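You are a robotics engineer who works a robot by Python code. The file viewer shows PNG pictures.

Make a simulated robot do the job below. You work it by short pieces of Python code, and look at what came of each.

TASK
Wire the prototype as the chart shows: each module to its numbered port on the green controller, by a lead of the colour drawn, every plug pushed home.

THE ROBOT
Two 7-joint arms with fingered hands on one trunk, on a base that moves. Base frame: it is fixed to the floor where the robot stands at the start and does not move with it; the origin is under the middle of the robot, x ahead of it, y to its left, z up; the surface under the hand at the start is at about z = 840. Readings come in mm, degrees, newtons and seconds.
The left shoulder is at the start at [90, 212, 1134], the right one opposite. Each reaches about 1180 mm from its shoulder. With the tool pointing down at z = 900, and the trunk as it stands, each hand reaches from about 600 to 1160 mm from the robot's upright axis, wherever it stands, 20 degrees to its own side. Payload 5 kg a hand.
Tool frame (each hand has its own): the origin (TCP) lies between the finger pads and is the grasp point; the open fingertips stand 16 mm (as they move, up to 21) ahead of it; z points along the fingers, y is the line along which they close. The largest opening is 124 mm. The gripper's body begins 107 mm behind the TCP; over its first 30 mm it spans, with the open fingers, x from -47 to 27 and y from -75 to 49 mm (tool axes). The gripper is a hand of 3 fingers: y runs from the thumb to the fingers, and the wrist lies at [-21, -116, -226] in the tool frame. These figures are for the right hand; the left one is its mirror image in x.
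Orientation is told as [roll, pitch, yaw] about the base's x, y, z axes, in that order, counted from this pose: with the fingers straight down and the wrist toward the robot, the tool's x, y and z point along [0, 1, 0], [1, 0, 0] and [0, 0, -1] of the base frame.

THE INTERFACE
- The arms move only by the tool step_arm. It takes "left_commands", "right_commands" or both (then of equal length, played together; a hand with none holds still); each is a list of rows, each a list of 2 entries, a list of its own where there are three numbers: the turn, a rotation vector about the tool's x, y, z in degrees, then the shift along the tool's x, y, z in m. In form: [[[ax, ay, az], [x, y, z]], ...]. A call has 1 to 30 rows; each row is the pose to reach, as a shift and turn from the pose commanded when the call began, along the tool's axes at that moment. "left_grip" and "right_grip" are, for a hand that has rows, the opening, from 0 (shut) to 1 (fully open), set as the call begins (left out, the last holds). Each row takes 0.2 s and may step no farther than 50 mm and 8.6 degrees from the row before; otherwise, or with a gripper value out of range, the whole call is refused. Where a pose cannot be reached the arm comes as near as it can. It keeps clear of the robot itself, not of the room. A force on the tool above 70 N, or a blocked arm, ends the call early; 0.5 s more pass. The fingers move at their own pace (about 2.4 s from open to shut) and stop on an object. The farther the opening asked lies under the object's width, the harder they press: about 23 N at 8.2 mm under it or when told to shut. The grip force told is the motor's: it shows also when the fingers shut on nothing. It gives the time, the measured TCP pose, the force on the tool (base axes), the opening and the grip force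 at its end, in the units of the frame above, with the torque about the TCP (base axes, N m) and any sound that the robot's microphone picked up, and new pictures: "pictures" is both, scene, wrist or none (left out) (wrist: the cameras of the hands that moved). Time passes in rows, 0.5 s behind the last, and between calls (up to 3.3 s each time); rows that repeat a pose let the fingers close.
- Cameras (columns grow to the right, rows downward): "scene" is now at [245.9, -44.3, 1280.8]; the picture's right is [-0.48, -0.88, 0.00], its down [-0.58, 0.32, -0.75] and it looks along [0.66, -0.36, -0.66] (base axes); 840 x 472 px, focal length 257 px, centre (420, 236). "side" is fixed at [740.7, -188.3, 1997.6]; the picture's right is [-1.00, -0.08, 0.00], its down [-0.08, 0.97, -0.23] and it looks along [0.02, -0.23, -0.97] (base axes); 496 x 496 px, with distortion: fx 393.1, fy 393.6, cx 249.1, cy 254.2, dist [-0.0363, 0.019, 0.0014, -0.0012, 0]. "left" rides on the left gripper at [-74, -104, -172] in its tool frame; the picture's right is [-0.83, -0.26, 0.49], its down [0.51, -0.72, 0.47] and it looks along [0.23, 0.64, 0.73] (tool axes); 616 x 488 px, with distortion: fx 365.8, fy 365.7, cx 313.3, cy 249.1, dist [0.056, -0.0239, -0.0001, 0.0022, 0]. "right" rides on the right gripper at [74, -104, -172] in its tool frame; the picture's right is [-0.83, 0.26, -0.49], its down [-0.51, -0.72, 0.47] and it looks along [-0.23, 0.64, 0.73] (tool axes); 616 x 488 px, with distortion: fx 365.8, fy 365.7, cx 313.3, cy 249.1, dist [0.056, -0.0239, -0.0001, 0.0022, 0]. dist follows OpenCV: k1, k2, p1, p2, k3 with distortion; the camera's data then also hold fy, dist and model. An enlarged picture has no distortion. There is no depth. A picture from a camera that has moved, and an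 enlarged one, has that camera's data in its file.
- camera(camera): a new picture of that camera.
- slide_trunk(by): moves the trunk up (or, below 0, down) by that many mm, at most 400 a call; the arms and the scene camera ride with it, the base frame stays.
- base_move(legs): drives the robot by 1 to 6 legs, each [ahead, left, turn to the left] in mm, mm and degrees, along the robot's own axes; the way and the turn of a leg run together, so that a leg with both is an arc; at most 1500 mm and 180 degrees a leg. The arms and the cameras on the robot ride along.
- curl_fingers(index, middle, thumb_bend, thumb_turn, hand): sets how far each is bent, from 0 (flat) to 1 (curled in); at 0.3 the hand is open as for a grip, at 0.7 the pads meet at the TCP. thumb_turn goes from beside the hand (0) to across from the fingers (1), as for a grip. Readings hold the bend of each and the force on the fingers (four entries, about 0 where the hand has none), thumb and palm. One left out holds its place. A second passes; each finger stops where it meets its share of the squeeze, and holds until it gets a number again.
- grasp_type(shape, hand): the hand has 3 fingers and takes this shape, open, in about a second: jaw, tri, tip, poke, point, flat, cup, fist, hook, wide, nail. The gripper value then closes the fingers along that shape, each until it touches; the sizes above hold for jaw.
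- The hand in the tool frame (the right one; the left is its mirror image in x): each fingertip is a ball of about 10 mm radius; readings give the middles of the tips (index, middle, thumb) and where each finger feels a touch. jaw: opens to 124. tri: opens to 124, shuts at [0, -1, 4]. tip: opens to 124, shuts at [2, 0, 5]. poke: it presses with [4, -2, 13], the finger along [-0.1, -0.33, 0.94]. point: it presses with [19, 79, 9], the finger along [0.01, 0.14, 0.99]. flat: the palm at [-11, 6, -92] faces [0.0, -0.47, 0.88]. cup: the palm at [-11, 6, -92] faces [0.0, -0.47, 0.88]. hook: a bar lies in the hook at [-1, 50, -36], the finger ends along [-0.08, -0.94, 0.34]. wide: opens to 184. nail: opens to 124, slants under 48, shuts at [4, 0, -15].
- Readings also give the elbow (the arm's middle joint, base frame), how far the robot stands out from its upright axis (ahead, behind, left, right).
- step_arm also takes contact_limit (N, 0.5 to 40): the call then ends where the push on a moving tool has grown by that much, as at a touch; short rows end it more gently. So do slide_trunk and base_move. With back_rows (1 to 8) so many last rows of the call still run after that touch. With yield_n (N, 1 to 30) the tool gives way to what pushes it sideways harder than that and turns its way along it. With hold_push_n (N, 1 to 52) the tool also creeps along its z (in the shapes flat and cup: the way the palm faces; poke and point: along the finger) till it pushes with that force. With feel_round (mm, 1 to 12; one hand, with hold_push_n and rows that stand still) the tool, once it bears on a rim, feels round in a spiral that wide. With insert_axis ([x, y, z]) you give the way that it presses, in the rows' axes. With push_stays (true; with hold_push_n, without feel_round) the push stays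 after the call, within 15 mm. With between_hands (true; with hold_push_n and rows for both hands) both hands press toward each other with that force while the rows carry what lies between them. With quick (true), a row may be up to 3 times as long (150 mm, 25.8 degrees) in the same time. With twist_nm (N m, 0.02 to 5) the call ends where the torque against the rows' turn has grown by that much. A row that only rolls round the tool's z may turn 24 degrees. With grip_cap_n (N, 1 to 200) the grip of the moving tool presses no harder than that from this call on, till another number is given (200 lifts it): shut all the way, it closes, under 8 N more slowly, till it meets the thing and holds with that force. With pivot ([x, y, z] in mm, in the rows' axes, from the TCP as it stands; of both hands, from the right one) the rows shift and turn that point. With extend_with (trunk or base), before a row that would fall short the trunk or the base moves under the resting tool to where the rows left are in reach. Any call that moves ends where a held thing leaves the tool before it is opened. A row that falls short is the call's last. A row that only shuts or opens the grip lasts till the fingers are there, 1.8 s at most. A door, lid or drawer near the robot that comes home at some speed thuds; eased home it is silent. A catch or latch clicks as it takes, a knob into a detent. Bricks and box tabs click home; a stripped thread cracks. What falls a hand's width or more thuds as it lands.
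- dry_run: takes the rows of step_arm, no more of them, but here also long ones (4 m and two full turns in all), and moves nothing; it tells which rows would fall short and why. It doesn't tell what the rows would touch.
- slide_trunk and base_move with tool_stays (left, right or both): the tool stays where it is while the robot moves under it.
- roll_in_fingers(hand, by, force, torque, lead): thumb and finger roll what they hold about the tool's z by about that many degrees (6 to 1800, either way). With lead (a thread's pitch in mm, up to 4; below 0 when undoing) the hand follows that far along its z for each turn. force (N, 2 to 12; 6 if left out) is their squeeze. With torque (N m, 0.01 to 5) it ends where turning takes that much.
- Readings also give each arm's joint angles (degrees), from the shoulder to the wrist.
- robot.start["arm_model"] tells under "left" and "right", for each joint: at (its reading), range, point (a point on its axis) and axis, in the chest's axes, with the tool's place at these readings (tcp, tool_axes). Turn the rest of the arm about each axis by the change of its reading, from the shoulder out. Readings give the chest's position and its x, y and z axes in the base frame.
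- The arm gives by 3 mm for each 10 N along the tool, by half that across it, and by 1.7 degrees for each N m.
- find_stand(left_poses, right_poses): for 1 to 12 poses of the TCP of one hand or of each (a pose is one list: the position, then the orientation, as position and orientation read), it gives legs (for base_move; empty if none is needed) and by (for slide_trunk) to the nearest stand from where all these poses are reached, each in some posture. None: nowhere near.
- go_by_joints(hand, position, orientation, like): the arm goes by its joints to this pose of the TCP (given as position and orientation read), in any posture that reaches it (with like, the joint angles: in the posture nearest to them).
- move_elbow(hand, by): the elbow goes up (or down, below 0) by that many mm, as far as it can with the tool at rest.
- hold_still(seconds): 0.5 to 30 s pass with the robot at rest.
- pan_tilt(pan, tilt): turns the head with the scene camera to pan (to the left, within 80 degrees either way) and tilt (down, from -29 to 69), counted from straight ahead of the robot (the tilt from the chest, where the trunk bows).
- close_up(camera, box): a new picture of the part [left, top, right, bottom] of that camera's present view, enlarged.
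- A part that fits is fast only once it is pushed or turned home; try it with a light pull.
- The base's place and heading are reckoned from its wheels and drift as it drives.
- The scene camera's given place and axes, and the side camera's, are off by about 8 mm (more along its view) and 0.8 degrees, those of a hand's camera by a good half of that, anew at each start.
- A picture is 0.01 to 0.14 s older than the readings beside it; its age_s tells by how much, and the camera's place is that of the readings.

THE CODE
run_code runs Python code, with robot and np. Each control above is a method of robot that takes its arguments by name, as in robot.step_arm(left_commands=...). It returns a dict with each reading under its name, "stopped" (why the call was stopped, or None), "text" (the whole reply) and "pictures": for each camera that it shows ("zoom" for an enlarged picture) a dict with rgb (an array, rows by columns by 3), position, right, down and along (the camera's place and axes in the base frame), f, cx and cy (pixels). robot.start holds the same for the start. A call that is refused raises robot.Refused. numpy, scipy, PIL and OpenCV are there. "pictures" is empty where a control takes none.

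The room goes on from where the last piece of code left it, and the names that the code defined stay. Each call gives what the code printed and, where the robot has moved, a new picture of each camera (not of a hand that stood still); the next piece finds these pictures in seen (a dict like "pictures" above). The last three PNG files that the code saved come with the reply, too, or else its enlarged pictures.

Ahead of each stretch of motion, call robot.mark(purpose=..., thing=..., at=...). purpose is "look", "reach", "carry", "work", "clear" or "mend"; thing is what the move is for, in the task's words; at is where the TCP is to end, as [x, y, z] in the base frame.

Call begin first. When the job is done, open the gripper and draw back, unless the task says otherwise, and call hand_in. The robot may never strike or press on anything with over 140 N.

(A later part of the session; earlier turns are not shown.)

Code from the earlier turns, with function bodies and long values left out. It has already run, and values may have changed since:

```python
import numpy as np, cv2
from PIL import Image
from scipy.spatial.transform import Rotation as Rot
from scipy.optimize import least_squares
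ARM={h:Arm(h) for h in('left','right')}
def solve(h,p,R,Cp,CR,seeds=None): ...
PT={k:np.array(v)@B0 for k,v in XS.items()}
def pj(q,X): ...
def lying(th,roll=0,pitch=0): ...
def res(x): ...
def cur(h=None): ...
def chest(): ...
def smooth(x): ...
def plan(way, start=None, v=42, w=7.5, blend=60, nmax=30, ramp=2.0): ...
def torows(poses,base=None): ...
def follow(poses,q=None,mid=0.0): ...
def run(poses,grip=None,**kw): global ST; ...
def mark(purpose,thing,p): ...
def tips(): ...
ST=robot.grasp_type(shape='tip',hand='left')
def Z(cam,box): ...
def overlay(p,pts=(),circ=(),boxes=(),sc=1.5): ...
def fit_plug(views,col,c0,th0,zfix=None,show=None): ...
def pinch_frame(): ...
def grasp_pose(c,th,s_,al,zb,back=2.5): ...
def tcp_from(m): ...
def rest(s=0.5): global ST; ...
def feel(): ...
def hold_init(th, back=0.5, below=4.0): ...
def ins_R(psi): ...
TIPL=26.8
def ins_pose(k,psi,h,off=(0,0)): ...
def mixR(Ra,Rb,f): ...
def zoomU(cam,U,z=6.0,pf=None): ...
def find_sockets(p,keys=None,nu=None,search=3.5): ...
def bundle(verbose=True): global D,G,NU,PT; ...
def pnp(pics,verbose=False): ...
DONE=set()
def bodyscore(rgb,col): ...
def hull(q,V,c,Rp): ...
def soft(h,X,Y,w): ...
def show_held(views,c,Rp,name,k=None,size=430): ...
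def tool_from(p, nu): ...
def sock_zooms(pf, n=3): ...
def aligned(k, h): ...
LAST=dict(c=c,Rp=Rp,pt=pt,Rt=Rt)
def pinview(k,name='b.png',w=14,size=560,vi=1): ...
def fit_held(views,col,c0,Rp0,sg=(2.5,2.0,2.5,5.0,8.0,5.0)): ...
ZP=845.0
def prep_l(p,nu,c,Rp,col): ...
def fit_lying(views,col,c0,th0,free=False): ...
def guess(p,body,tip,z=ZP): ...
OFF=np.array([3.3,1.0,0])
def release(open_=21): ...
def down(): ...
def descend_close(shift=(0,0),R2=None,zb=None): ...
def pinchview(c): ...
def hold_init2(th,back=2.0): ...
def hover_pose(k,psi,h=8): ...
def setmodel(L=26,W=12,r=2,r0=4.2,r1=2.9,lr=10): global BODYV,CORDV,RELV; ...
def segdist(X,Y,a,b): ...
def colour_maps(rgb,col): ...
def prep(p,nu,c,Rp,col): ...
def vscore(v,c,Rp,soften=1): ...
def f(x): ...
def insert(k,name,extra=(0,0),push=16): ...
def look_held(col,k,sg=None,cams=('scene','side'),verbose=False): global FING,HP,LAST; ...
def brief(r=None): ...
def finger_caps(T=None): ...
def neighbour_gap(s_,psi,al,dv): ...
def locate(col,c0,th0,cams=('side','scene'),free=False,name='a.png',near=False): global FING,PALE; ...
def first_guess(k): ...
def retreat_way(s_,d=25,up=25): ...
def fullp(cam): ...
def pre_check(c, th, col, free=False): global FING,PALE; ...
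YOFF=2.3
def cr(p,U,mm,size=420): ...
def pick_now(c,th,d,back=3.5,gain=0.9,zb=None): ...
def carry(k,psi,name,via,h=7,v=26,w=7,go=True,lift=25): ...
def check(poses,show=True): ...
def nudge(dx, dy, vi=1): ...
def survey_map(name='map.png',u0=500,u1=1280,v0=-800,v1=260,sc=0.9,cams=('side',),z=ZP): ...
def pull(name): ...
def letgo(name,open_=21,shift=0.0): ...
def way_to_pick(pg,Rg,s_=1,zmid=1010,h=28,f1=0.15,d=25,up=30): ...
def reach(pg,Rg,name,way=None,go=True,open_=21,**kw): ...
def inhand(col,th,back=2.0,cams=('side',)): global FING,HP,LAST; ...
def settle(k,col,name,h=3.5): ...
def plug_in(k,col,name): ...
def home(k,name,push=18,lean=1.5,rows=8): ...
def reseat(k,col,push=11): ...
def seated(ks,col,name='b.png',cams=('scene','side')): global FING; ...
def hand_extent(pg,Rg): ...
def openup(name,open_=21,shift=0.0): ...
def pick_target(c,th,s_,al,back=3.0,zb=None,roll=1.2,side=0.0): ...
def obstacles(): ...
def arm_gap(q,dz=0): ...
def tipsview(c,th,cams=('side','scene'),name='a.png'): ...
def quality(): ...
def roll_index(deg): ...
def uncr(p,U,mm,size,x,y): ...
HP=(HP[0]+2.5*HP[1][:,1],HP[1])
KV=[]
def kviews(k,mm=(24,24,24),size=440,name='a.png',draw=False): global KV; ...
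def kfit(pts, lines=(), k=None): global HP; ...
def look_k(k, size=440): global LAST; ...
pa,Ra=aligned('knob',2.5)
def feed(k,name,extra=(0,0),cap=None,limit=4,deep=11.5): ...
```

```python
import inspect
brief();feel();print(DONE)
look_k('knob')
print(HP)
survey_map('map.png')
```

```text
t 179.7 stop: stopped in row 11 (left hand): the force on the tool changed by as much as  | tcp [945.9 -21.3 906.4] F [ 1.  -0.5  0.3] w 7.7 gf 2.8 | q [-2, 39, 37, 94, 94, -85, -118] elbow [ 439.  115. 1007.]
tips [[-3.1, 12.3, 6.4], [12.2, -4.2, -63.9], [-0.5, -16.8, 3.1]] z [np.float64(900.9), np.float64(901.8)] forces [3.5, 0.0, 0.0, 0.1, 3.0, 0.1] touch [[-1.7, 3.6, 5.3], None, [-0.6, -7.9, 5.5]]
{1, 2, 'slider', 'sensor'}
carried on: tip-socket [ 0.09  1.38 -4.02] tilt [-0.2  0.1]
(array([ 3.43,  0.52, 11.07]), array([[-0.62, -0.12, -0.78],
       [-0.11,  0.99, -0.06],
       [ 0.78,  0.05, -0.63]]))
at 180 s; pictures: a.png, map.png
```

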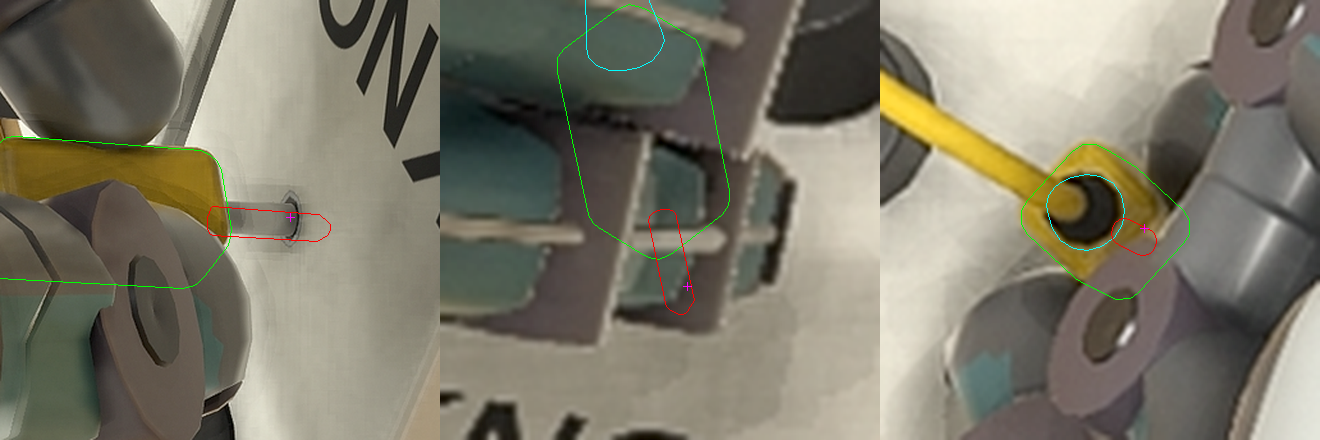

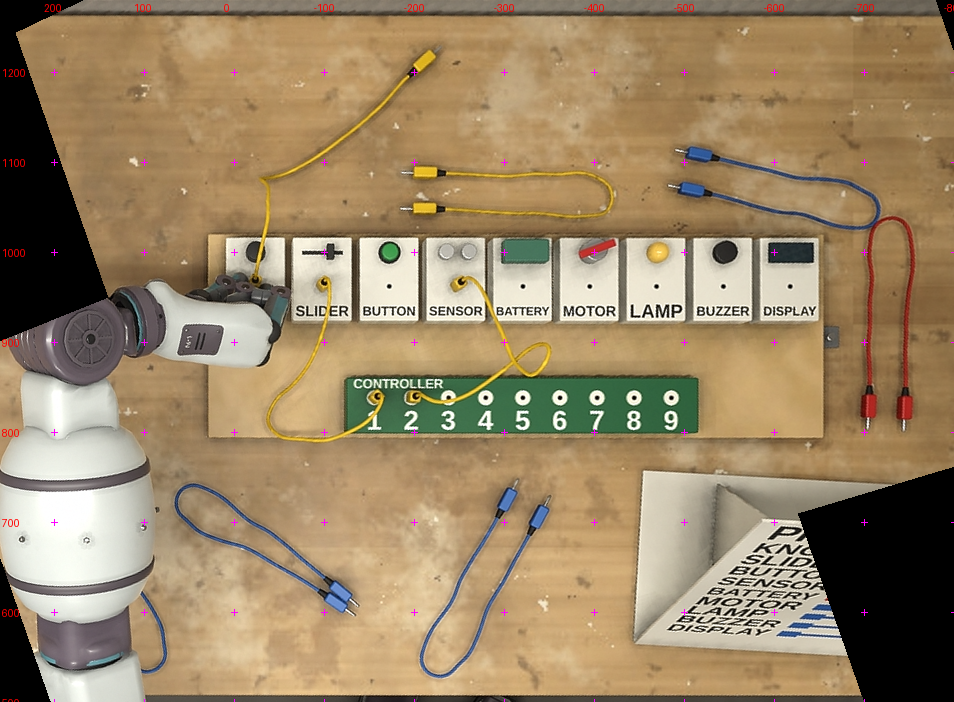

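```python
p,R=cur()
mark('work','yellow plug into the KNOB socket',p+[0,-0.8,-5])
ps=[(p+[0,-0.8*min(1,i/2),-0.9*i],R) for i in range(1,7)]
run(ps,contact_limit=2.5);feel()
print('down',p[2]-cur()[0][2])
look_k('knob')
```

```text
t 181.4 stop: stopped in row 5 (left hand): the force on the tool changed by as much as w | tcp [946.1 -20.2 905.1] F [ 0.4 -0.1  0.4] w 7.8 gf 2.7 | q [-2, 39, 37, 94, 94, -85, -118] elbow [ 441.  115. 1004.]
tips [[-3.1, 12.3, 6.4], [12.2, -4.2, -63.9], [-0.5, -16.8, 3.1]] z [np.float64(899.6), np.float64(900.5)] forces [3.3, 0.1, 0.1, 0.0, 3.1, 0.0] touch [[-1.9, 4.1, 6.5], None, [1.0, -8.6, 5.0]]
down 1.2999999999999545
carried on: tip-socket [ 0.88  0.38 -5.66] tilt [-0.2  0.1]
at 181 s; pictures: scene, side, a.png
```

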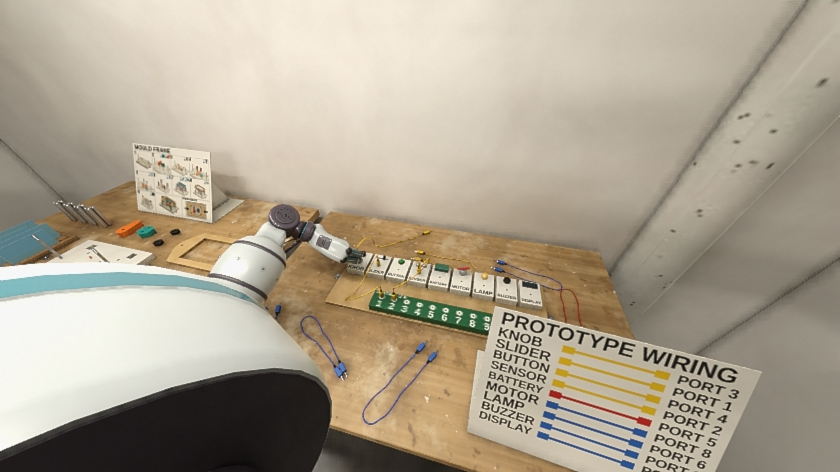

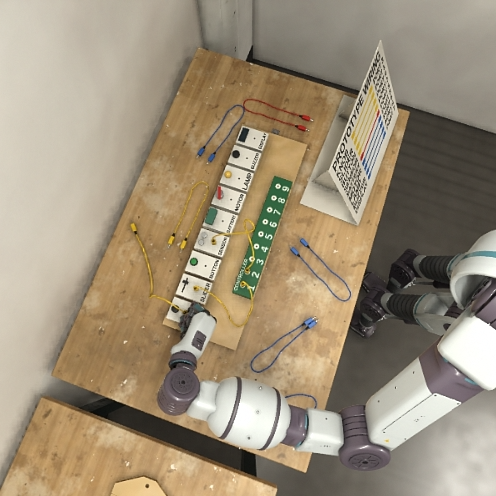

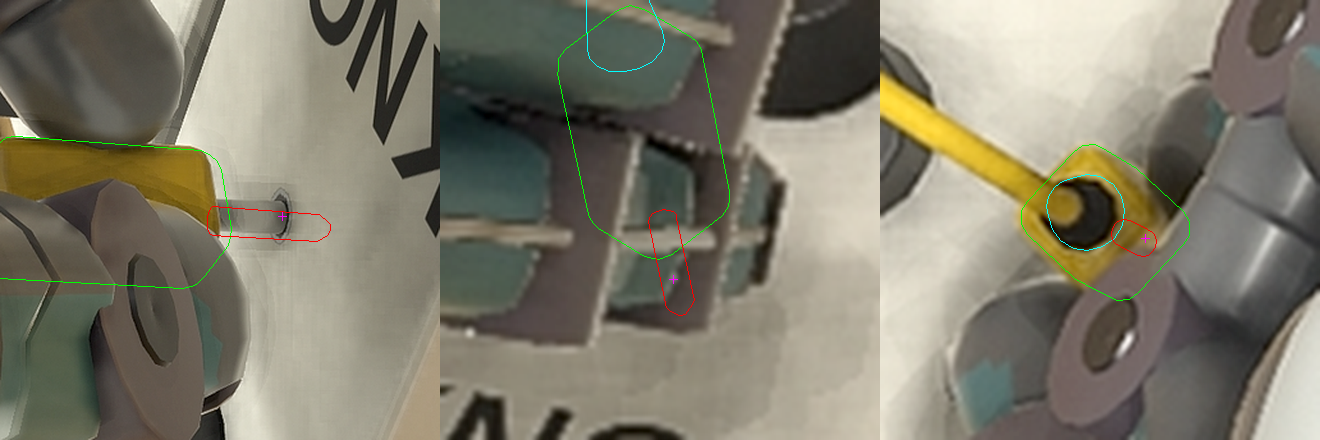

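```python
kviews('knob',mm=(20,24,20),size=560,name='a.png',draw=False)
a=Z('left',[235,255,435,414]);Image.fromarray(a['rgb']).save('b.png')
b=zoomU('scene',PT['knob']+[0,0,15]);Image.fromarray(b['rgb']).save('c.png')
print(ST['text'])
```

```text
clock: 181.4
left_position: [914.2, -276.9, 905.1]
left_orientation: [38.2, -6.5, -125.2]
left_wrist_force: [0.4, -0.2, 0.4]
left_ft_torque: [0.0, 0.03, 0.0]
left_gripper_width: 7.8
left_finger_force: 2.7
left_shape: tip
left_bend: [0.67, 0.97, 0.66, 1.0]
left_finger forces: [3.3, 0.1, 0.1, 0.0, 3.1, 0.0]
left_fingertips: [[-3.1, 12.3, 6.4], [12.2, -4.2, -63.9], [-0.5, -16.8, 3.1]]
left_touch: [[-1.9, 4.1, 6.5], -, [1.0, -8.6, 5.0]]
left_joint angles: [-2.4, 38.6, 36.9, 94.2, 93.6, -84.8, -117.8]
left_elbow: [466.0, -7.6, 1004.3]
right_position: [201.3, -1224.5, 1383.7]
right_orientation: [0.2, -0.1, -40.1]
right_wrist_force: [0.1, -0.9, 0.1]
right_ft_torque: [0.02, -0.02, 0.01]
right_gripper_width: 123.8
right_finger_force: 0.0
right_shape: jaw
right_bend: [0.3, 0.3, 0.3, 0.97]
right_finger forces: [0.0, 0.0, 0.1, 0.1, 0.1, 0.0]
right_fingertips: [[8.2, 71.1, 4.6], [-15.2, 71.5, 4.6], [-0.1, -73.0, 1.7]]
right_joint angles: [28.0, 95.4, 9.7, 106.0, 92.1, -78.3, 17.2]
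right_elbow: [-261.9, -986.6, 1423.0]
left joints allow a turn about the tool's z of: [130.0, -360.0]
trunk travel left (down, up): [-545.0, 18.0]
robot x, y, heading: [152.6, -431.6, -40.3]
stands out: [642.0, 260.0, 806.0, 764.0]
chest position: [152.3, -434.1, 1365.4]
chest axes: [[0.7499, -0.6327, -0.1933], [0.6448, 0.7643, 0.0], [0.1477, -0.1247, 0.9811]]
head pan, tilt: [38.0, 40.1]
stopped in row 5 (left hand): the force on the tool changed by as much as was asked; the commanded pose now lies on the row's line, as far along as the tool got
at 181 s; pictures: a.png, b.png, c.png
```

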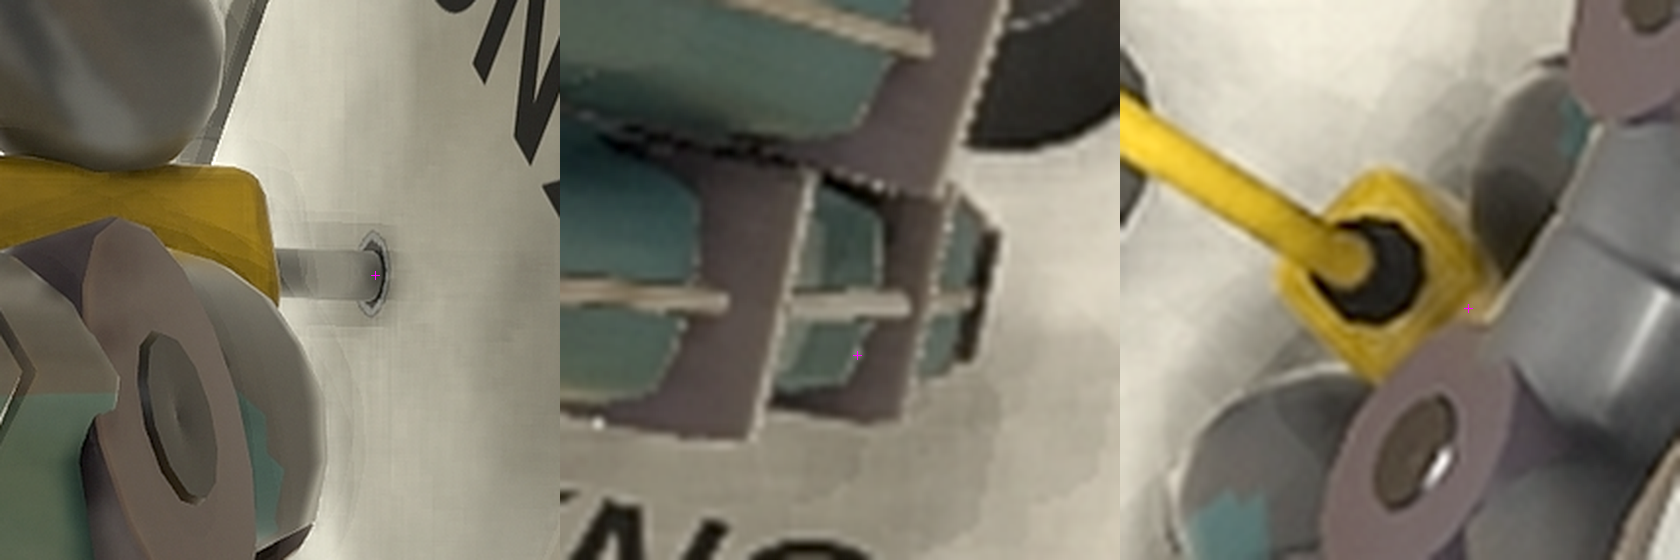

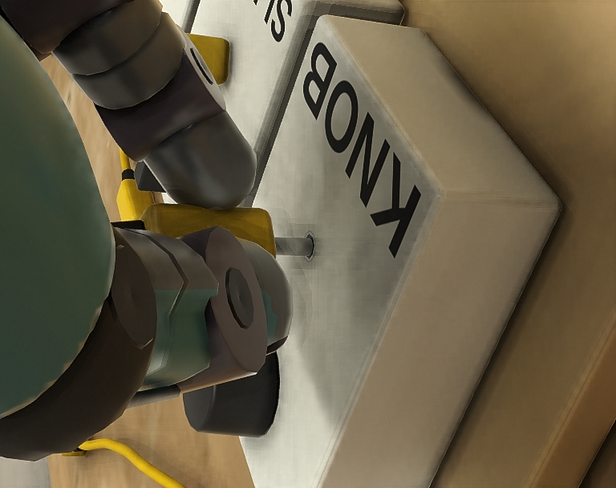

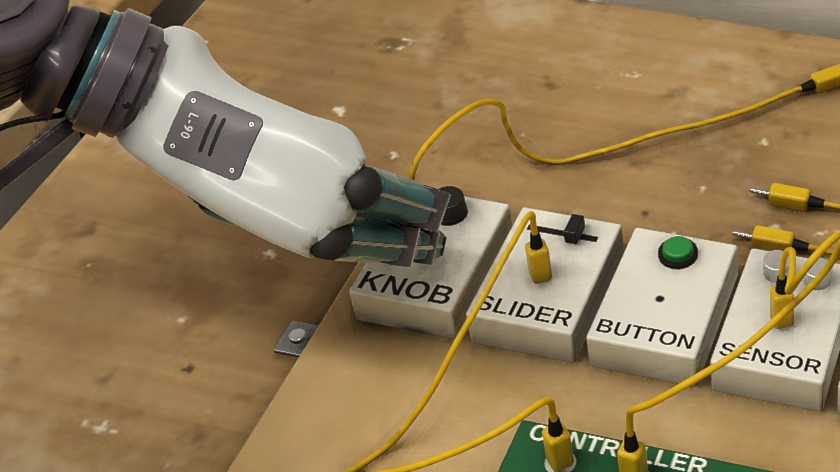

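```python
p,R=cur()
mark('work','yellow plug into the KNOB socket',p+[0,0,-5])
ps=[(p+[0.15*i,0,-1.0*max(0,i-1)],R) for i in range(1,7)]
run(ps,contact_limit=5,grip_cap_n=6);feel()
print('down',p[2]-cur()[0][2])
look_k('knob')
```

```text
t 183.0 stop:  | tcp [946.2 -19.  901.6] F [-0.7  0.2  2.8] w 8.2 gf 5.3 | q [-2, 38, 37, 94, 94, -85, -118] elbow [ 440.  113. 1004.]
tips [[-3.3, 11.4, 5.0], [12.2, -3.0, -70.0], [-0.9, -15.2, 2.6]] z [np.float64(897.0), np.float64(897.3)] forces [5.8, 0.1, 0.0, 0.0, 5.4, 0.1] touch [[-1.7, 4.2, 4.6], None, [-0.2, -8.0, 5.0]]
down 3.5
carried on: tip-socket [ 0.67  0.12 -8.95] tilt [-0.2  0.1]
at 183 s; pictures: scene, left, side, a.png
```

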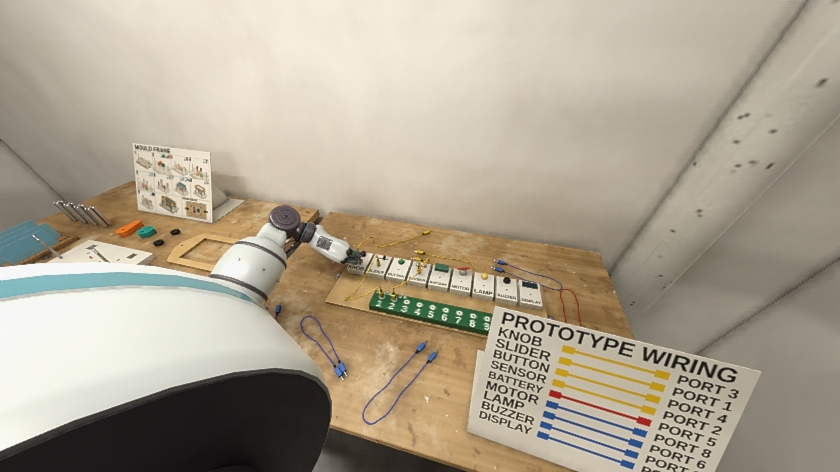

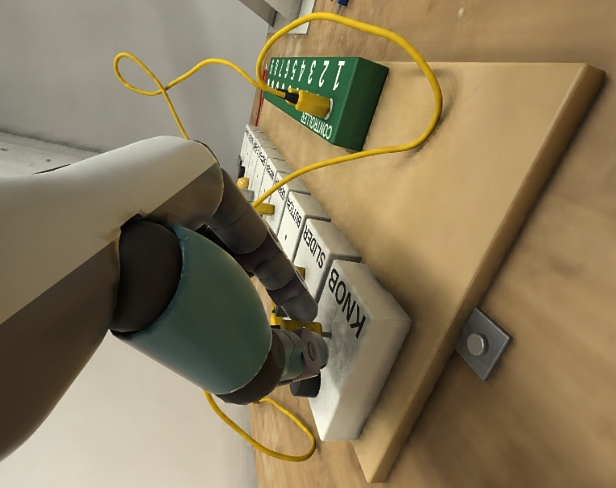

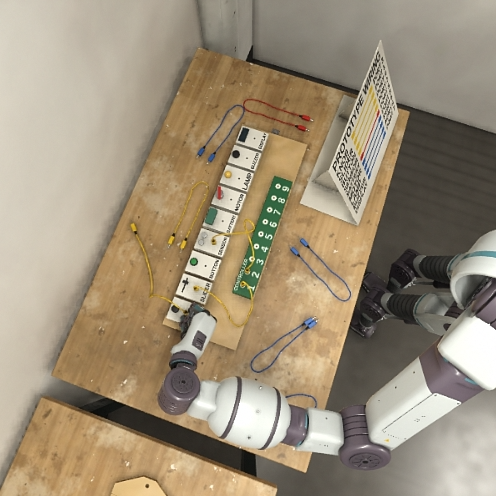

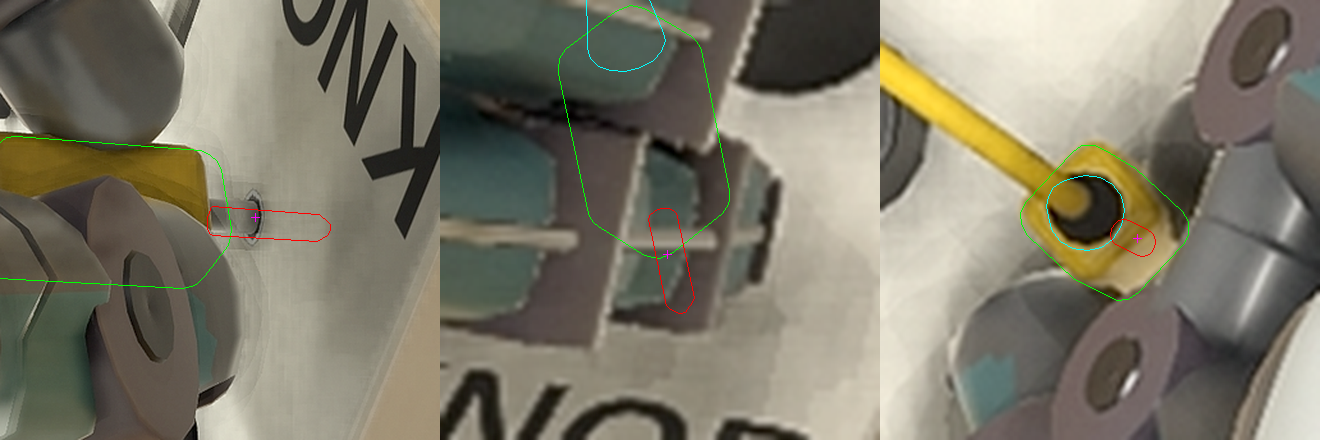

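```python
p,R=cur();T=tips();pt,Rt=LAST['pt'],LAST['Rt']
g=pt+Rt@((T[0]+T[2])/2+[0,YOFF,0]);tgt=PT['knob']+[0,0,26.8-6.3+4.0]
n=Rt@(T[0]-T[2]);n/=np.linalg.norm(n);sh=tgt-g;print('pinch',g.round(1),'shift',sh.round(1),'along n',round(sh@n,1),'YOFF',YOFF)
sh=sh-n*(sh@n)
print(sh.round(1))
mark('work','grip the yellow plug in the KNOB socket anew',p+sh)
run([(p+[0,0,0.6],R),(p+[0,0,0.8],R)]+[(p+sh*f,R) for f in(0.3,0.7,1,1)],grip=18/124);feel()
look_k('knob')
```

```text
pinch [949.1 -19.3 897. ] shift [ 7.5 -3.3  4.4] along n 0.5 YOFF 2.3
[ 7.7 -2.8  4.4]
t 185.2 stop:  | tcp [954.4 -23.  904.5] F [ 0.4  0.6 -0.6] w 20.3 gf 0.1 | q [-1, 39, 36, 94, 93, -84, -118] elbow [ 442.  113. 1007.]
tips [[-1.5, 18.0, 4.8], [12.5, -3.5, -57.4], [0.3, -20.0, 2.7]] z [np.float64(901.9), np.float64(900.3)] forces [0.1, 0.1, 0.0, 0.0, 0.0, 0.0] touch None
carried on: tip-socket [ 8.39 -2.94 -5.65] tilt [-0.1  0.1]
at 185 s; pictures: scene, left, side, a.png
```

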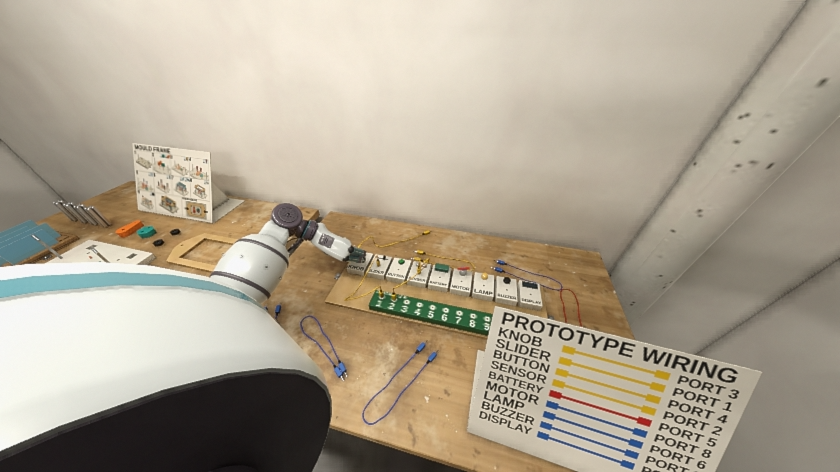

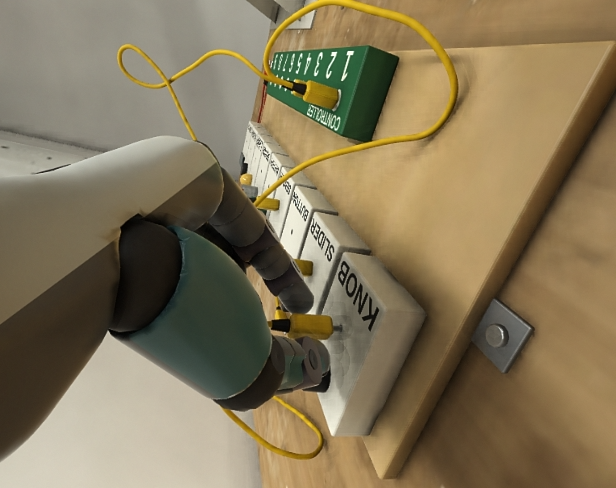

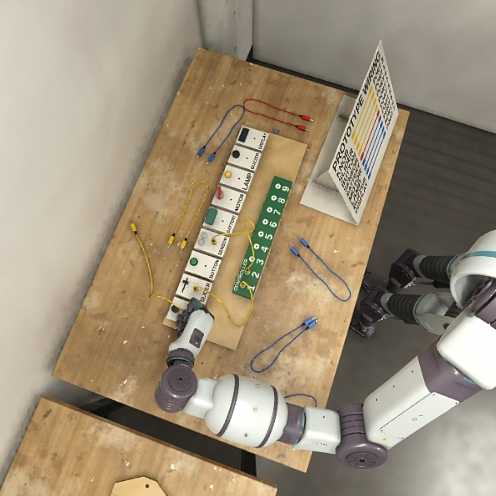

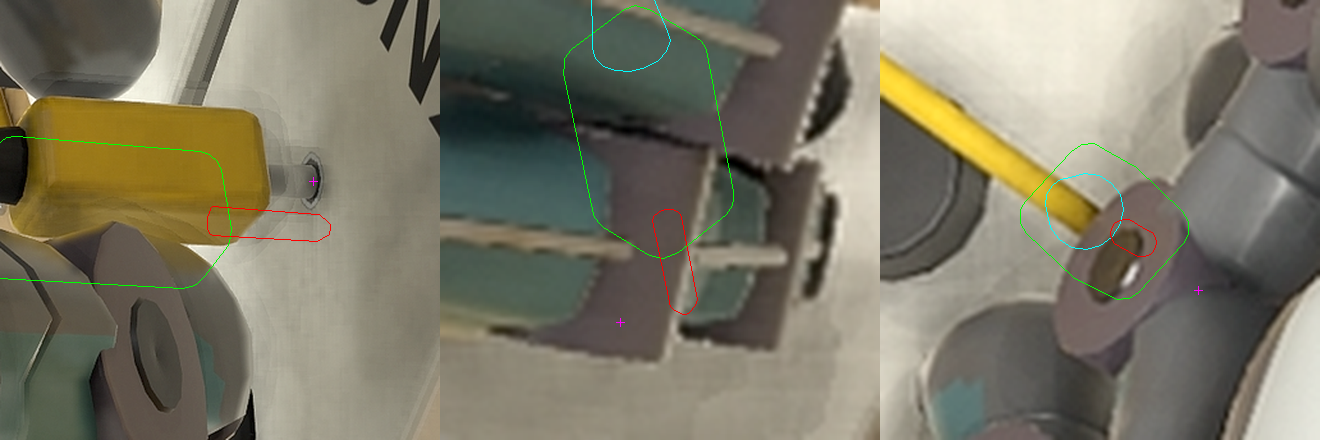

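```python
p,R=cur();T=tips();pt,Rt=LAST['pt'],LAST['Rt']
g=pt+Rt@((T[0]+T[2])/2+[0,YOFF,0]);print('pinch - socket',(g-PT['knob']).round(1))
c=PT['knob']+[0,0,26.8-6.3];Rp=LAST['Rp'];HP=(Rt.T@(c-pt),Rt.T@Rp)
mark('work','press the yellow plug home in KNOB',p+[0,0,-7])
run([(p,R)]*3,grip=0.0,grip_cap_n=200);feel()
look_k('knob')
```

```text
pinch - socket [ 1.  -0.8 24.5]
t 186.8 stop:  | tcp [951.5 -24.4 904.7] F [-0.2 -0.9  0.4] w 10.7 gf 22.9 | q [-1, 39, 36, 94, 93, -84, -118] elbow [ 442.  113. 1007.]
tips [[-3.8, 12.4, 4.6], [12.9, -4.1, -65.4], [0.4, -14.5, 2.8]] z [np.float64(900.2), np.float64(901.1)] forces [18.9, 0.0, 0.0, 0.1, 19.0, 0.0] touch [[-1.2, 5.7, 3.1], None, [-1.3, -5.5, 3.0]]
carried on: tip-socket [-0.19 -0.13 -7.08] tilt [-0.1  0.1]
at 187 s; pictures: scene, left, side, a.png
```

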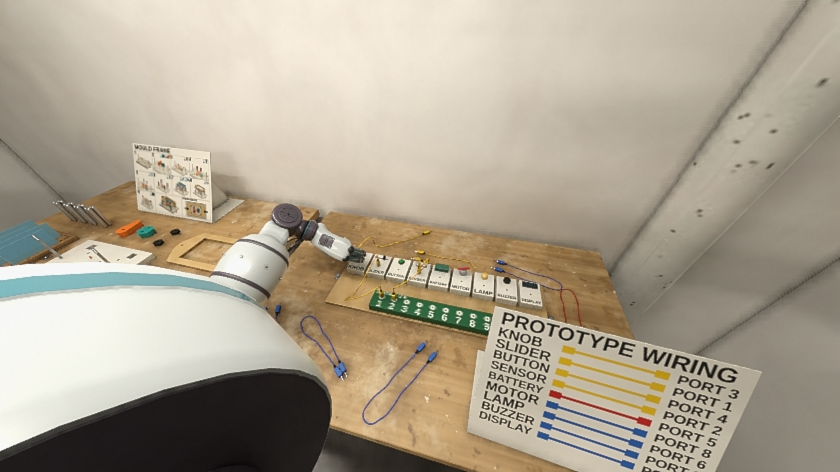

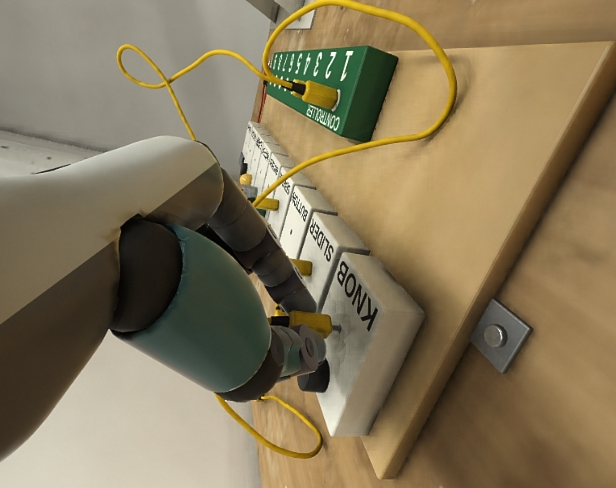

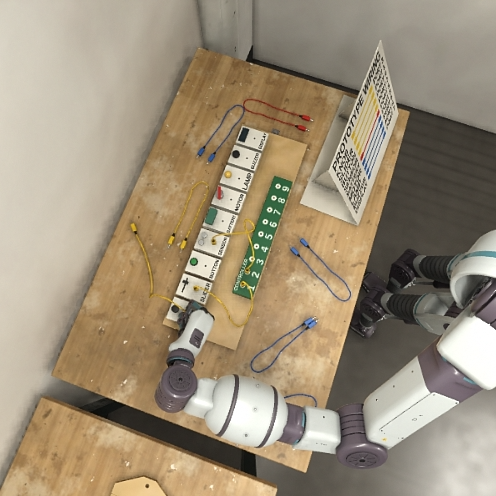

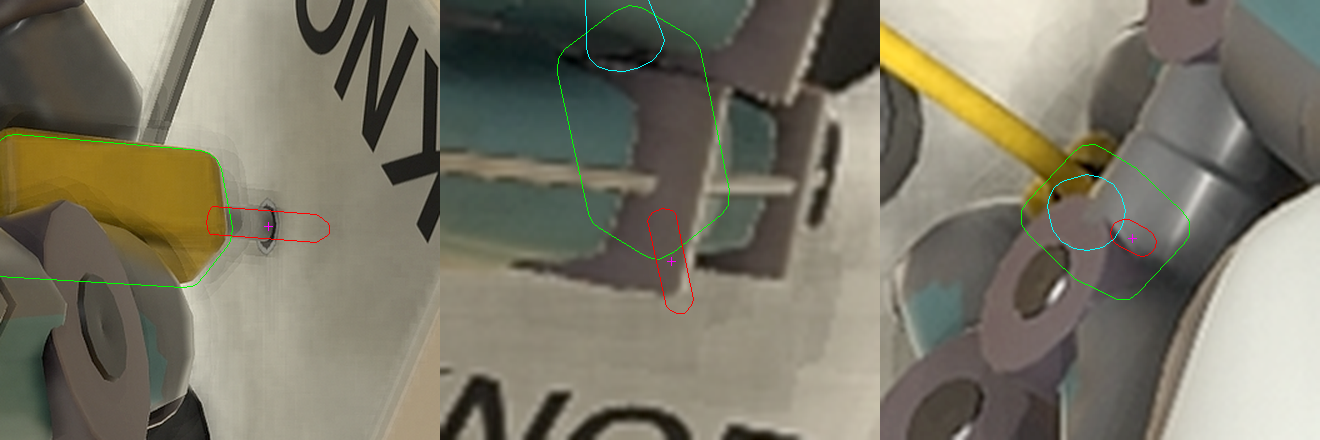

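```python
snap=home('knob','yellow plug in KNOB',push=17,lean=0.01,rows=7)
look_k('knob')
```

```text
t 188.6 stop:  | tcp [953.2 -23.6 895.4] F [-0.4  1.9 11. ] w 11.0 gf 23.3 | q [-1, 38, 36, 93, 93, -84, -119] elbow [ 443.  110. 1002.]
    heard: snap
pressed 9.3 snap True
tips [[-3.6, 12.8, 4.3], [12.4, -2.5, -70.6], [1.3, -12.7, 2.5]] z [np.float64(891.3), np.float64(892.8)] forces [20.4, 0.0, 0.0, 0.1, 22.3, 0.0] touch [[-1.7, 6.0, 3.0], None, [0.4, -4.9, 1.9]]
carried on: tip-socket [ -0.3    0.47 -15.68] tilt [ 0.3 -0.1]
at 189 s; pictures: scene, left, side, a.png
```

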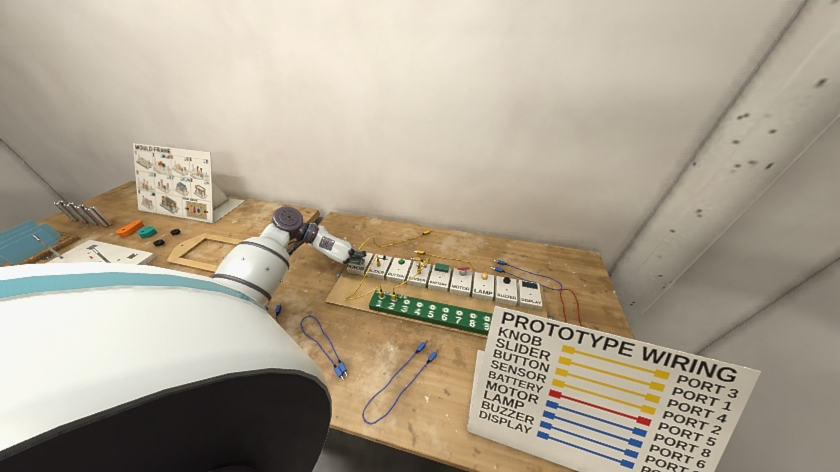

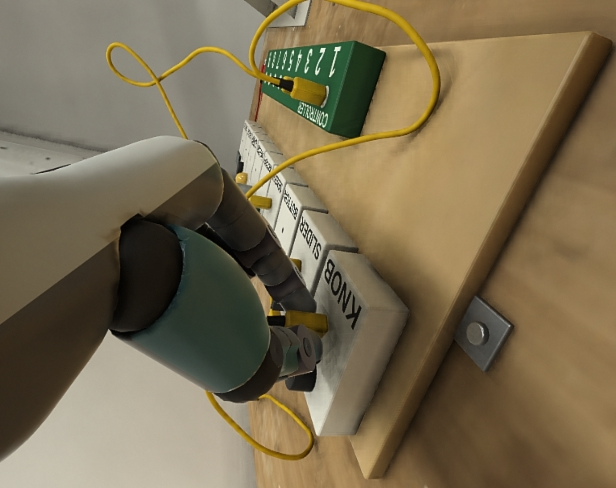

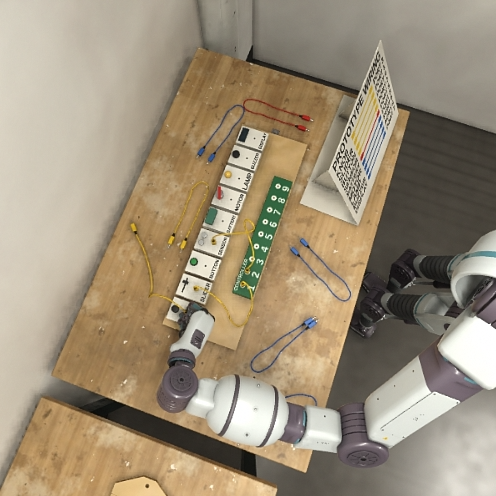

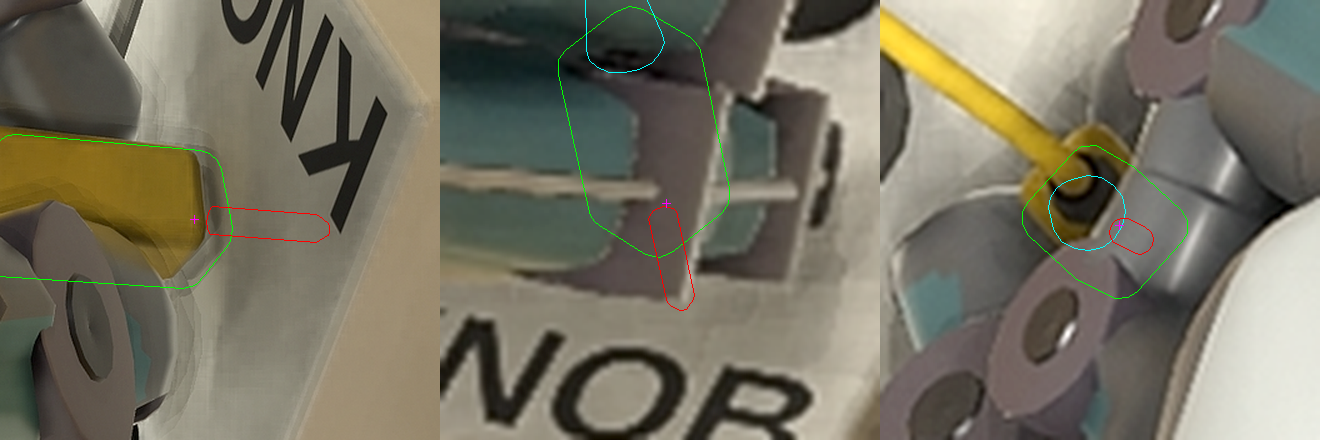

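```python
DONE.add('knob')
c,th=locate('Y',np.array([1210,-211,ZP]),-50)
Yd1=(c,th)
```

```text
plug at [1210.9 -209.9  844.9] th -48.5 change [ 0.9  1.1 -0.1  1.5 -2.1 -1.4]
at 189 s; pictures: a.png
```

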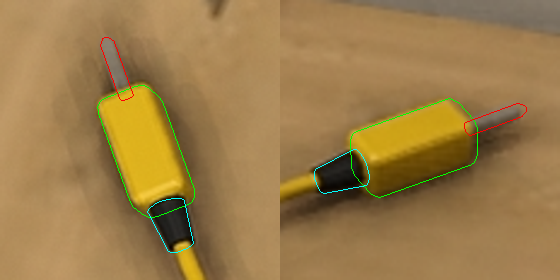

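```python
Cp,CR=chest();print(Cp,CR.round(2))
c,th=Yd1
for s_ in(1,-1):
  for al in(57,65,72):
    for sk in(-20,-10,0,10,20,30):
        pg,Rg=pick_target(c,th+sk,s_,al)
        o=solve('left',pg,Rg,Cp,CR)
        ext=max(p[0]+r for p,r in hand_extent(pg,Rg))
        print(s_,al,sk,'wall ext',round(ext),[(round(a[0]),np.round(a[2]).tolist(),np.degrees(a[1]).round().astype(int).tolist(),a[3].round().tolist()) for a in o[:1]])
```

```text
[ 256.59 -382.32 1366.5 ] [[ 0.9   0.41  0.18]
 [-0.4   0.91 -0.08]
 [-0.19  0.    0.98]]
1 57 -20 wall ext 1311 []
1 57 -10 wall ext 1273 []
1 57 0 wall ext 1235 [(15, [294.0, 18.0, 55.0], [66, 42, -59, 17, -38, 86, 2], [775.0, -59.0, 1163.0])]
1 57 10 wall ext 1229 [(40, [336.0, 18.0, 74.0], [50, 46, -31, 42, -54, 71, 17], [715.0, 11.0, 1114.0])]
1 57 20 wall ext 1227 [(52, [361.0, 18.0, 83.0], [43, 51, -33, 54, -49, 55, 23], [684.0, 53.0, 1112.0])]
1 57 30 wall ext 1225 [(62, [379.0, 18.0, 91.0], [41, 56, -39, 64, -42, 38, 27], [669.0, 85.0, 1127.0])]
1 65 -20 wall ext 1306 []
1 65 -10 wall ext 1265 []
1 65 0 wall ext 1231 []
1 65 10 wall ext 1229 [(38, [344.0, -9.0, 76.0], [51, 49, -44, 40, -34, 68, 4], [715.0, 24.0, 1126.0])]
1 65 20 wall ext 1227 [(52, [347.0, -9.0, 85.0], [36, 44, -13, 54, -59, 60, 18], [659.0, 26.0, 1060.0])]
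1 65 30 wall ext 1225 [(62, [365.0, -9.0, 93.0], [30, 46, -15, 64, -56, 44, 23], [632.0, 55.0, 1057.0])]
1 72 -20 wall ext 1302 []
1 72 -10 wall ext 1259 []
1 72 0 wall ext 1231 []
1 72 10 wall ext 1229 [(35, [345.0, -32.0, 77.0], [57, 51, -65, 37, -10, 69, -11], [727.0, 24.0, 1146.0])]
1 72 20 wall ext 1227 [(50, [369.0, -32.0, 86.0], [46, 55, -51, 52, -13, 52, -8], [687.0, 68.0, 1132.0])]
1 72 30 wall ext 1225 [(61, [383.0, -32.0, 94.0], [43, 58, -53, 63, -2, 36, -14], [670.0, 94.0, 1140.0])]
-1 57 -20 wall ext 1267 [(59, [350.0, 2.0, 41.0], [24, 36, 2, 73, 53, -30, 50], [586.0, 11.0, 994.0])]
-1 57 -10 wall ext 1253 [(53, [331.0, -4.0, 54.0], [22, 30, 7, 79, 29, -33, 70], [563.0, -25.0, 963.0])]
-1 57 0 wall ext 1238 [(46, [301.0, -9.0, 67.0], [22, 23, 11, 82, 9, -37, 84], [548.0, -70.0, 939.0])]
-1 57 10 wall ext 1223 [(40, [259.0, -12.0, 79.0], [23, 17, 13, 84, -8, -41, 97], [540.0, -114.0, 925.0])]
-1 57 20 wall ext 1221 [(36, [223.0, -13.0, 92.0], [25, 13, 13, 84, -23, -46, 109], [539.0, -152.0, 920.0])]
-1 57 30 wall ext 1219 [(33, [191.0, -13.0, 104.0], [27, 10, 12, 83, -36, -53, 120], [547.0, -182.0, 921.0])]
-1 65 -20 wall ext 1264 [(68, [373.0, -17.0, 41.0], [24, 45, -14, 70, 74, -14, 50], [600.0, 61.0, 1036.0])]
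-1 65 -10 wall ext 1249 [(57, [352.0, -24.0, 54.0], [20, 34, 1, 76, 35, -21, 76], [562.0, 6.0, 977.0])]
-1 65 0 wall ext 1233 [(48, [314.0, -32.0, 67.0], [20, 25, 9, 80, 10, -27, 91], [539.0, -53.0, 941.0])]
-1 65 10 wall ext 1223 [(40, [265.0, -36.0, 80.0], [21, 17, 13, 83, -10, -32, 104], [527.0, -107.0, 922.0])]
-1 65 20 wall ext 1221 [(35, [224.0, -37.0, 93.0], [23, 12, 13, 83, -28, -38, 118], [525.0, -150.0, 914.0])]
-1 65 30 wall ext 1219 [(33, [195.0, -37.0, 104.0], [25, 10, 11, 82, -41, -46, 131], [532.0, -177.0, 915.0])]
-1 72 -20 wall ext 1262 [(65, [385.0, -43.0, 41.0], [39, 58, -53, 67, 70, 11, 82], [656.0, 100.0, 1129.0])]
-1 72 -10 wall ext 1246 [(61, [362.0, -43.0, 54.0], [20, 38, -5, 74, 36, -10, 86], [567.0, 28.0, 993.0])]
-1 72 0 wall ext 1229 [(48, [321.0, -52.0, 67.0], [19, 25, 7, 78, 9, -18, 99], [534.0, -45.0, 942.0])]
-1 72 10 wall ext 1223 [(40, [266.0, -57.0, 80.0], [20, 17, 13, 80, -14, -24, 112], [519.0, -109.0, 918.0])]
-1 72 20 wall ext 1221 [(34, [220.0, -59.0, 93.0], [22, 11, 15, 81, -34, -30, 127], [515.0, -157.0, 910.0])]
-1 72 30 wall ext 1219 [(30, [195.0, -58.0, 104.0], [24, 9, 12, 80, -49, -40, 142], [523.0, -176.0, 912.0])]
at 189 s; pictures: none, as the robot has not moved
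```

```python
a=zoomU('scene',np.array([880,-240,940.]),z=4);b=zoomU('side',np.array([880,-240,940.]),z=3.2)
Image.fromarray(a['rgb']).save('b.png');Image.fromarray(b['rgb']).save('c.png');CA,CB=a,b
c,th=Yd1
pg,Rg=pick_target(c,th+7,1,57,back=3.3)
p,R=cur();w0=retreat_way(-1,25,30)
way=[w0,(np.array([1010,-40,1010.]),mixR(R,Rg,0.15)),(pg+[-40,30,110],mixR(R,Rg,0.9)),(pg+[0,0,50],Rg),(pg+[0,0,26],Rg)]
ps=plan(way,v=32,w=7.5,blend=50,ramp=3);r=check(ps);print(np.degrees(ARM['left'].lim).round())
print([arm_gap(o[4])[0] for o in follow(ps)])
```

```text
18 rows; model ok True margin 14 arm clr(chart,table,wall) [298.  57.  82.] hand clr [439.  14.  72.] end q [  48.   36.    4.   42.   92.  -87. -158.] elbow [ 714.  -45. 1076.]
dry: every row is in reach
[[ -66.  170.]
 [ -23.  147.]
 [-147.  147.]
 [   2.  144.]
 [-164.  164.]
 [-115.  115.]
 [-172.  172.]]
[184, 196, 215, 222, 223, 222, 208, 187, 168, 151, 136, 122, 110, 97, 84, 75, 66, 63]
at 189 s; pictures: scene, side, b.png, c.png
```

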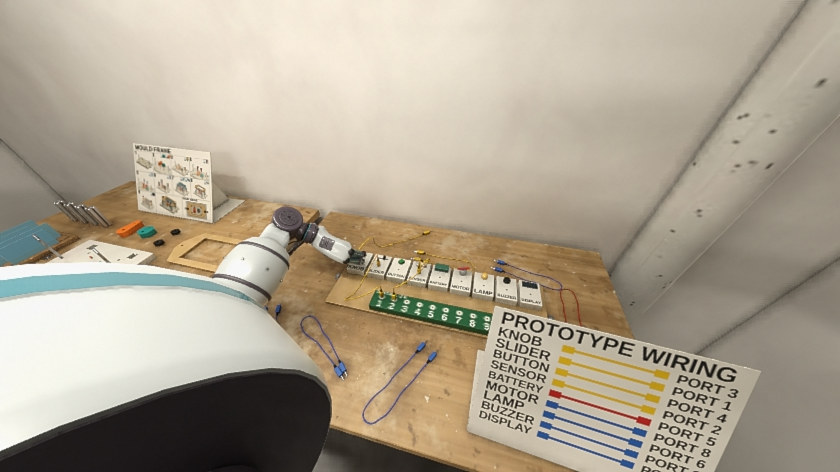

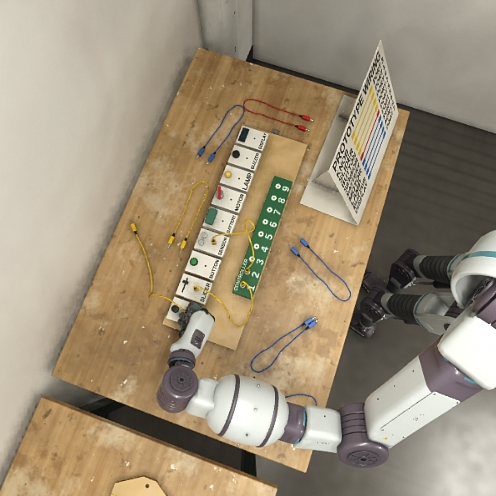

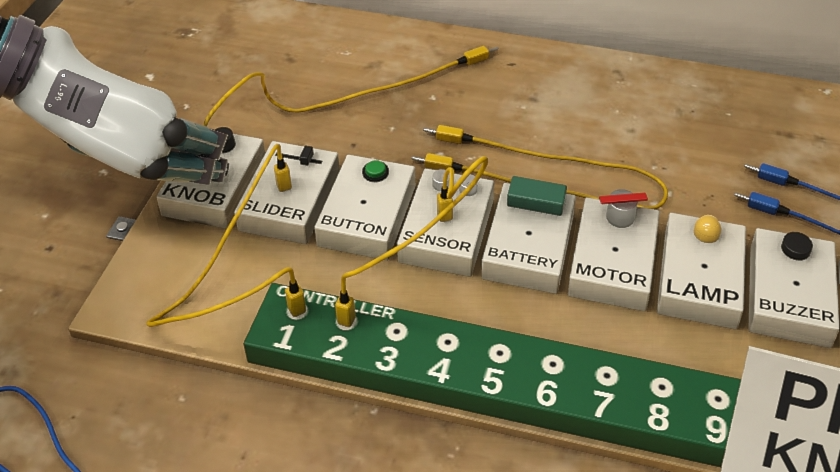

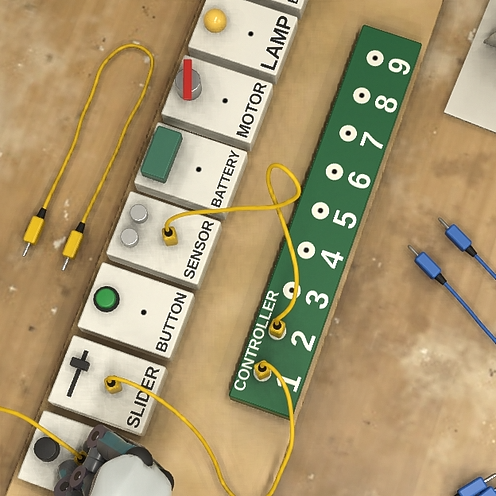

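```python
def simcarry(q0,pg,Rg,c,th,k,psi,via,h=10,lift=25):
    global HP
    old=HP;HP=(Rg.T@(np.r_[c[:2],ZP+1]-pg-OFF),Rg.T@lying(th));pi,Ri=hover_pose(k,psi,h);HP=old
    way=[(pg+[0,0,lift],Rg)]+[(np.array(a,float),mixR(Rg,Ri,f)) for a,f in via]+[(pi+[0,0,30],Ri),(pi,Ri)]
    ps=plan(way,start=(pg,Rg),v=26,w=7,blend=40,ramp=3);o=follow(ps,q=q0)
    print(k,psi,len(ps),'ok',all(a[0] for a in o),'margin',round(min(a[1] for a in o)),'arm',np.min([a[2] for a in o],0).round(),'hand',np.min([a[3] for a in o],0).round(),'q',np.degrees(o[-1][4]).round(),'gap',min(arm_gap(a[4])[0] for a in o))
    return pi,Ri
o=follow(ps+[(pg,Rg)]);q0=o[-1][4];print(np.degrees(q0).round(),o[-1][2],o[-1][3])
for psi in(-110,-100,-90,-60,-30,-15,0):
    pi,Ri=simcarry(q0,pg,Rg,c,th+7,3,psi,[((1100,-190,980),0.3),((900,-200,1000),0.9)]);print('   nb',round(neighbour_gap(1,psi,57,40),1),'z',Ri[:,2].round(2),'wrist',(pi+Ri@[21,-116,-226]).round())
```

```text
[  49.   35.    3.   37.   92.  -87. -162.] (np.float64(291.2299514339388), np.float64(37.22477524282169), np.float64(81.84963176700853)) (np.float64(481.2304735318683), np.float64(17.888863442946217), np.float64(71.82475543067608))
3 -110 30 ok True margin 0 arm [90. 40. 82.] hand [90. 22. 72.] q [  97.   61. -131.  136.   29. -103. -163.] gap 51
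   nb 11.2 z [ 0.52 -0.16 -0.84] wrist [ 660. -299. 1099.]
3 -100 29 ok True margin 0 arm [59. 40. 82.] hand [58. 22. 72.] q [  77.   62. -106.  134.   31. -114. -164.] gap 51
   nb 6.5 z [ 0.54 -0.07 -0.84] wrist [ 674. -328. 1099.]
3 -90 28 ok True margin 0 arm [31. 41. 82.] hand [30. 22. 72.] q [  87.   57. -115.  130.   44. -114. -150.] gap 51
   nb 2.1 z [ 0.54  0.03 -0.84] wrist [ 693. -355. 1099.]
3 -60 26 ok True margin 0 arm [22. 40. 82.] hand [23. 22. 72.] q [  91.   51. -113.  118.   72. -113. -127.] gap 51
   nb -9.5 z [ 0.46  0.29 -0.84] wrist [ 773. -409. 1099.]
3 -30 24 ok True margin 0 arm [113.  40.  82.] hand [114.  22.  72.] q [  86.   50. -104.  106.   90. -113. -110.] gap 51
   nb -4.2 z [ 0.25  0.48 -0.84] wrist [ 870. -416. 1099.]
3 -15 24 ok True margin 0 arm [152.  40.  82.] hand [162.  22.  72.] q [  82.   51.  -97.  100.   97. -113. -102.] gap 51
   nb 3.9 z [ 0.12  0.53 -0.84] wrist [ 916. -401. 1099.]
3 0 23 ok True margin 0 arm [190.  40.  82.] hand [172.  22.  72.] q [  75.   52.  -86.   95.  101. -113.  -94.] gap 51
   nb -0.7 z [-0.03  0.54 -0.84] wrist [ 957. -374. 1099.]
at 189 s; pictures: none, as the robot has not moved
```

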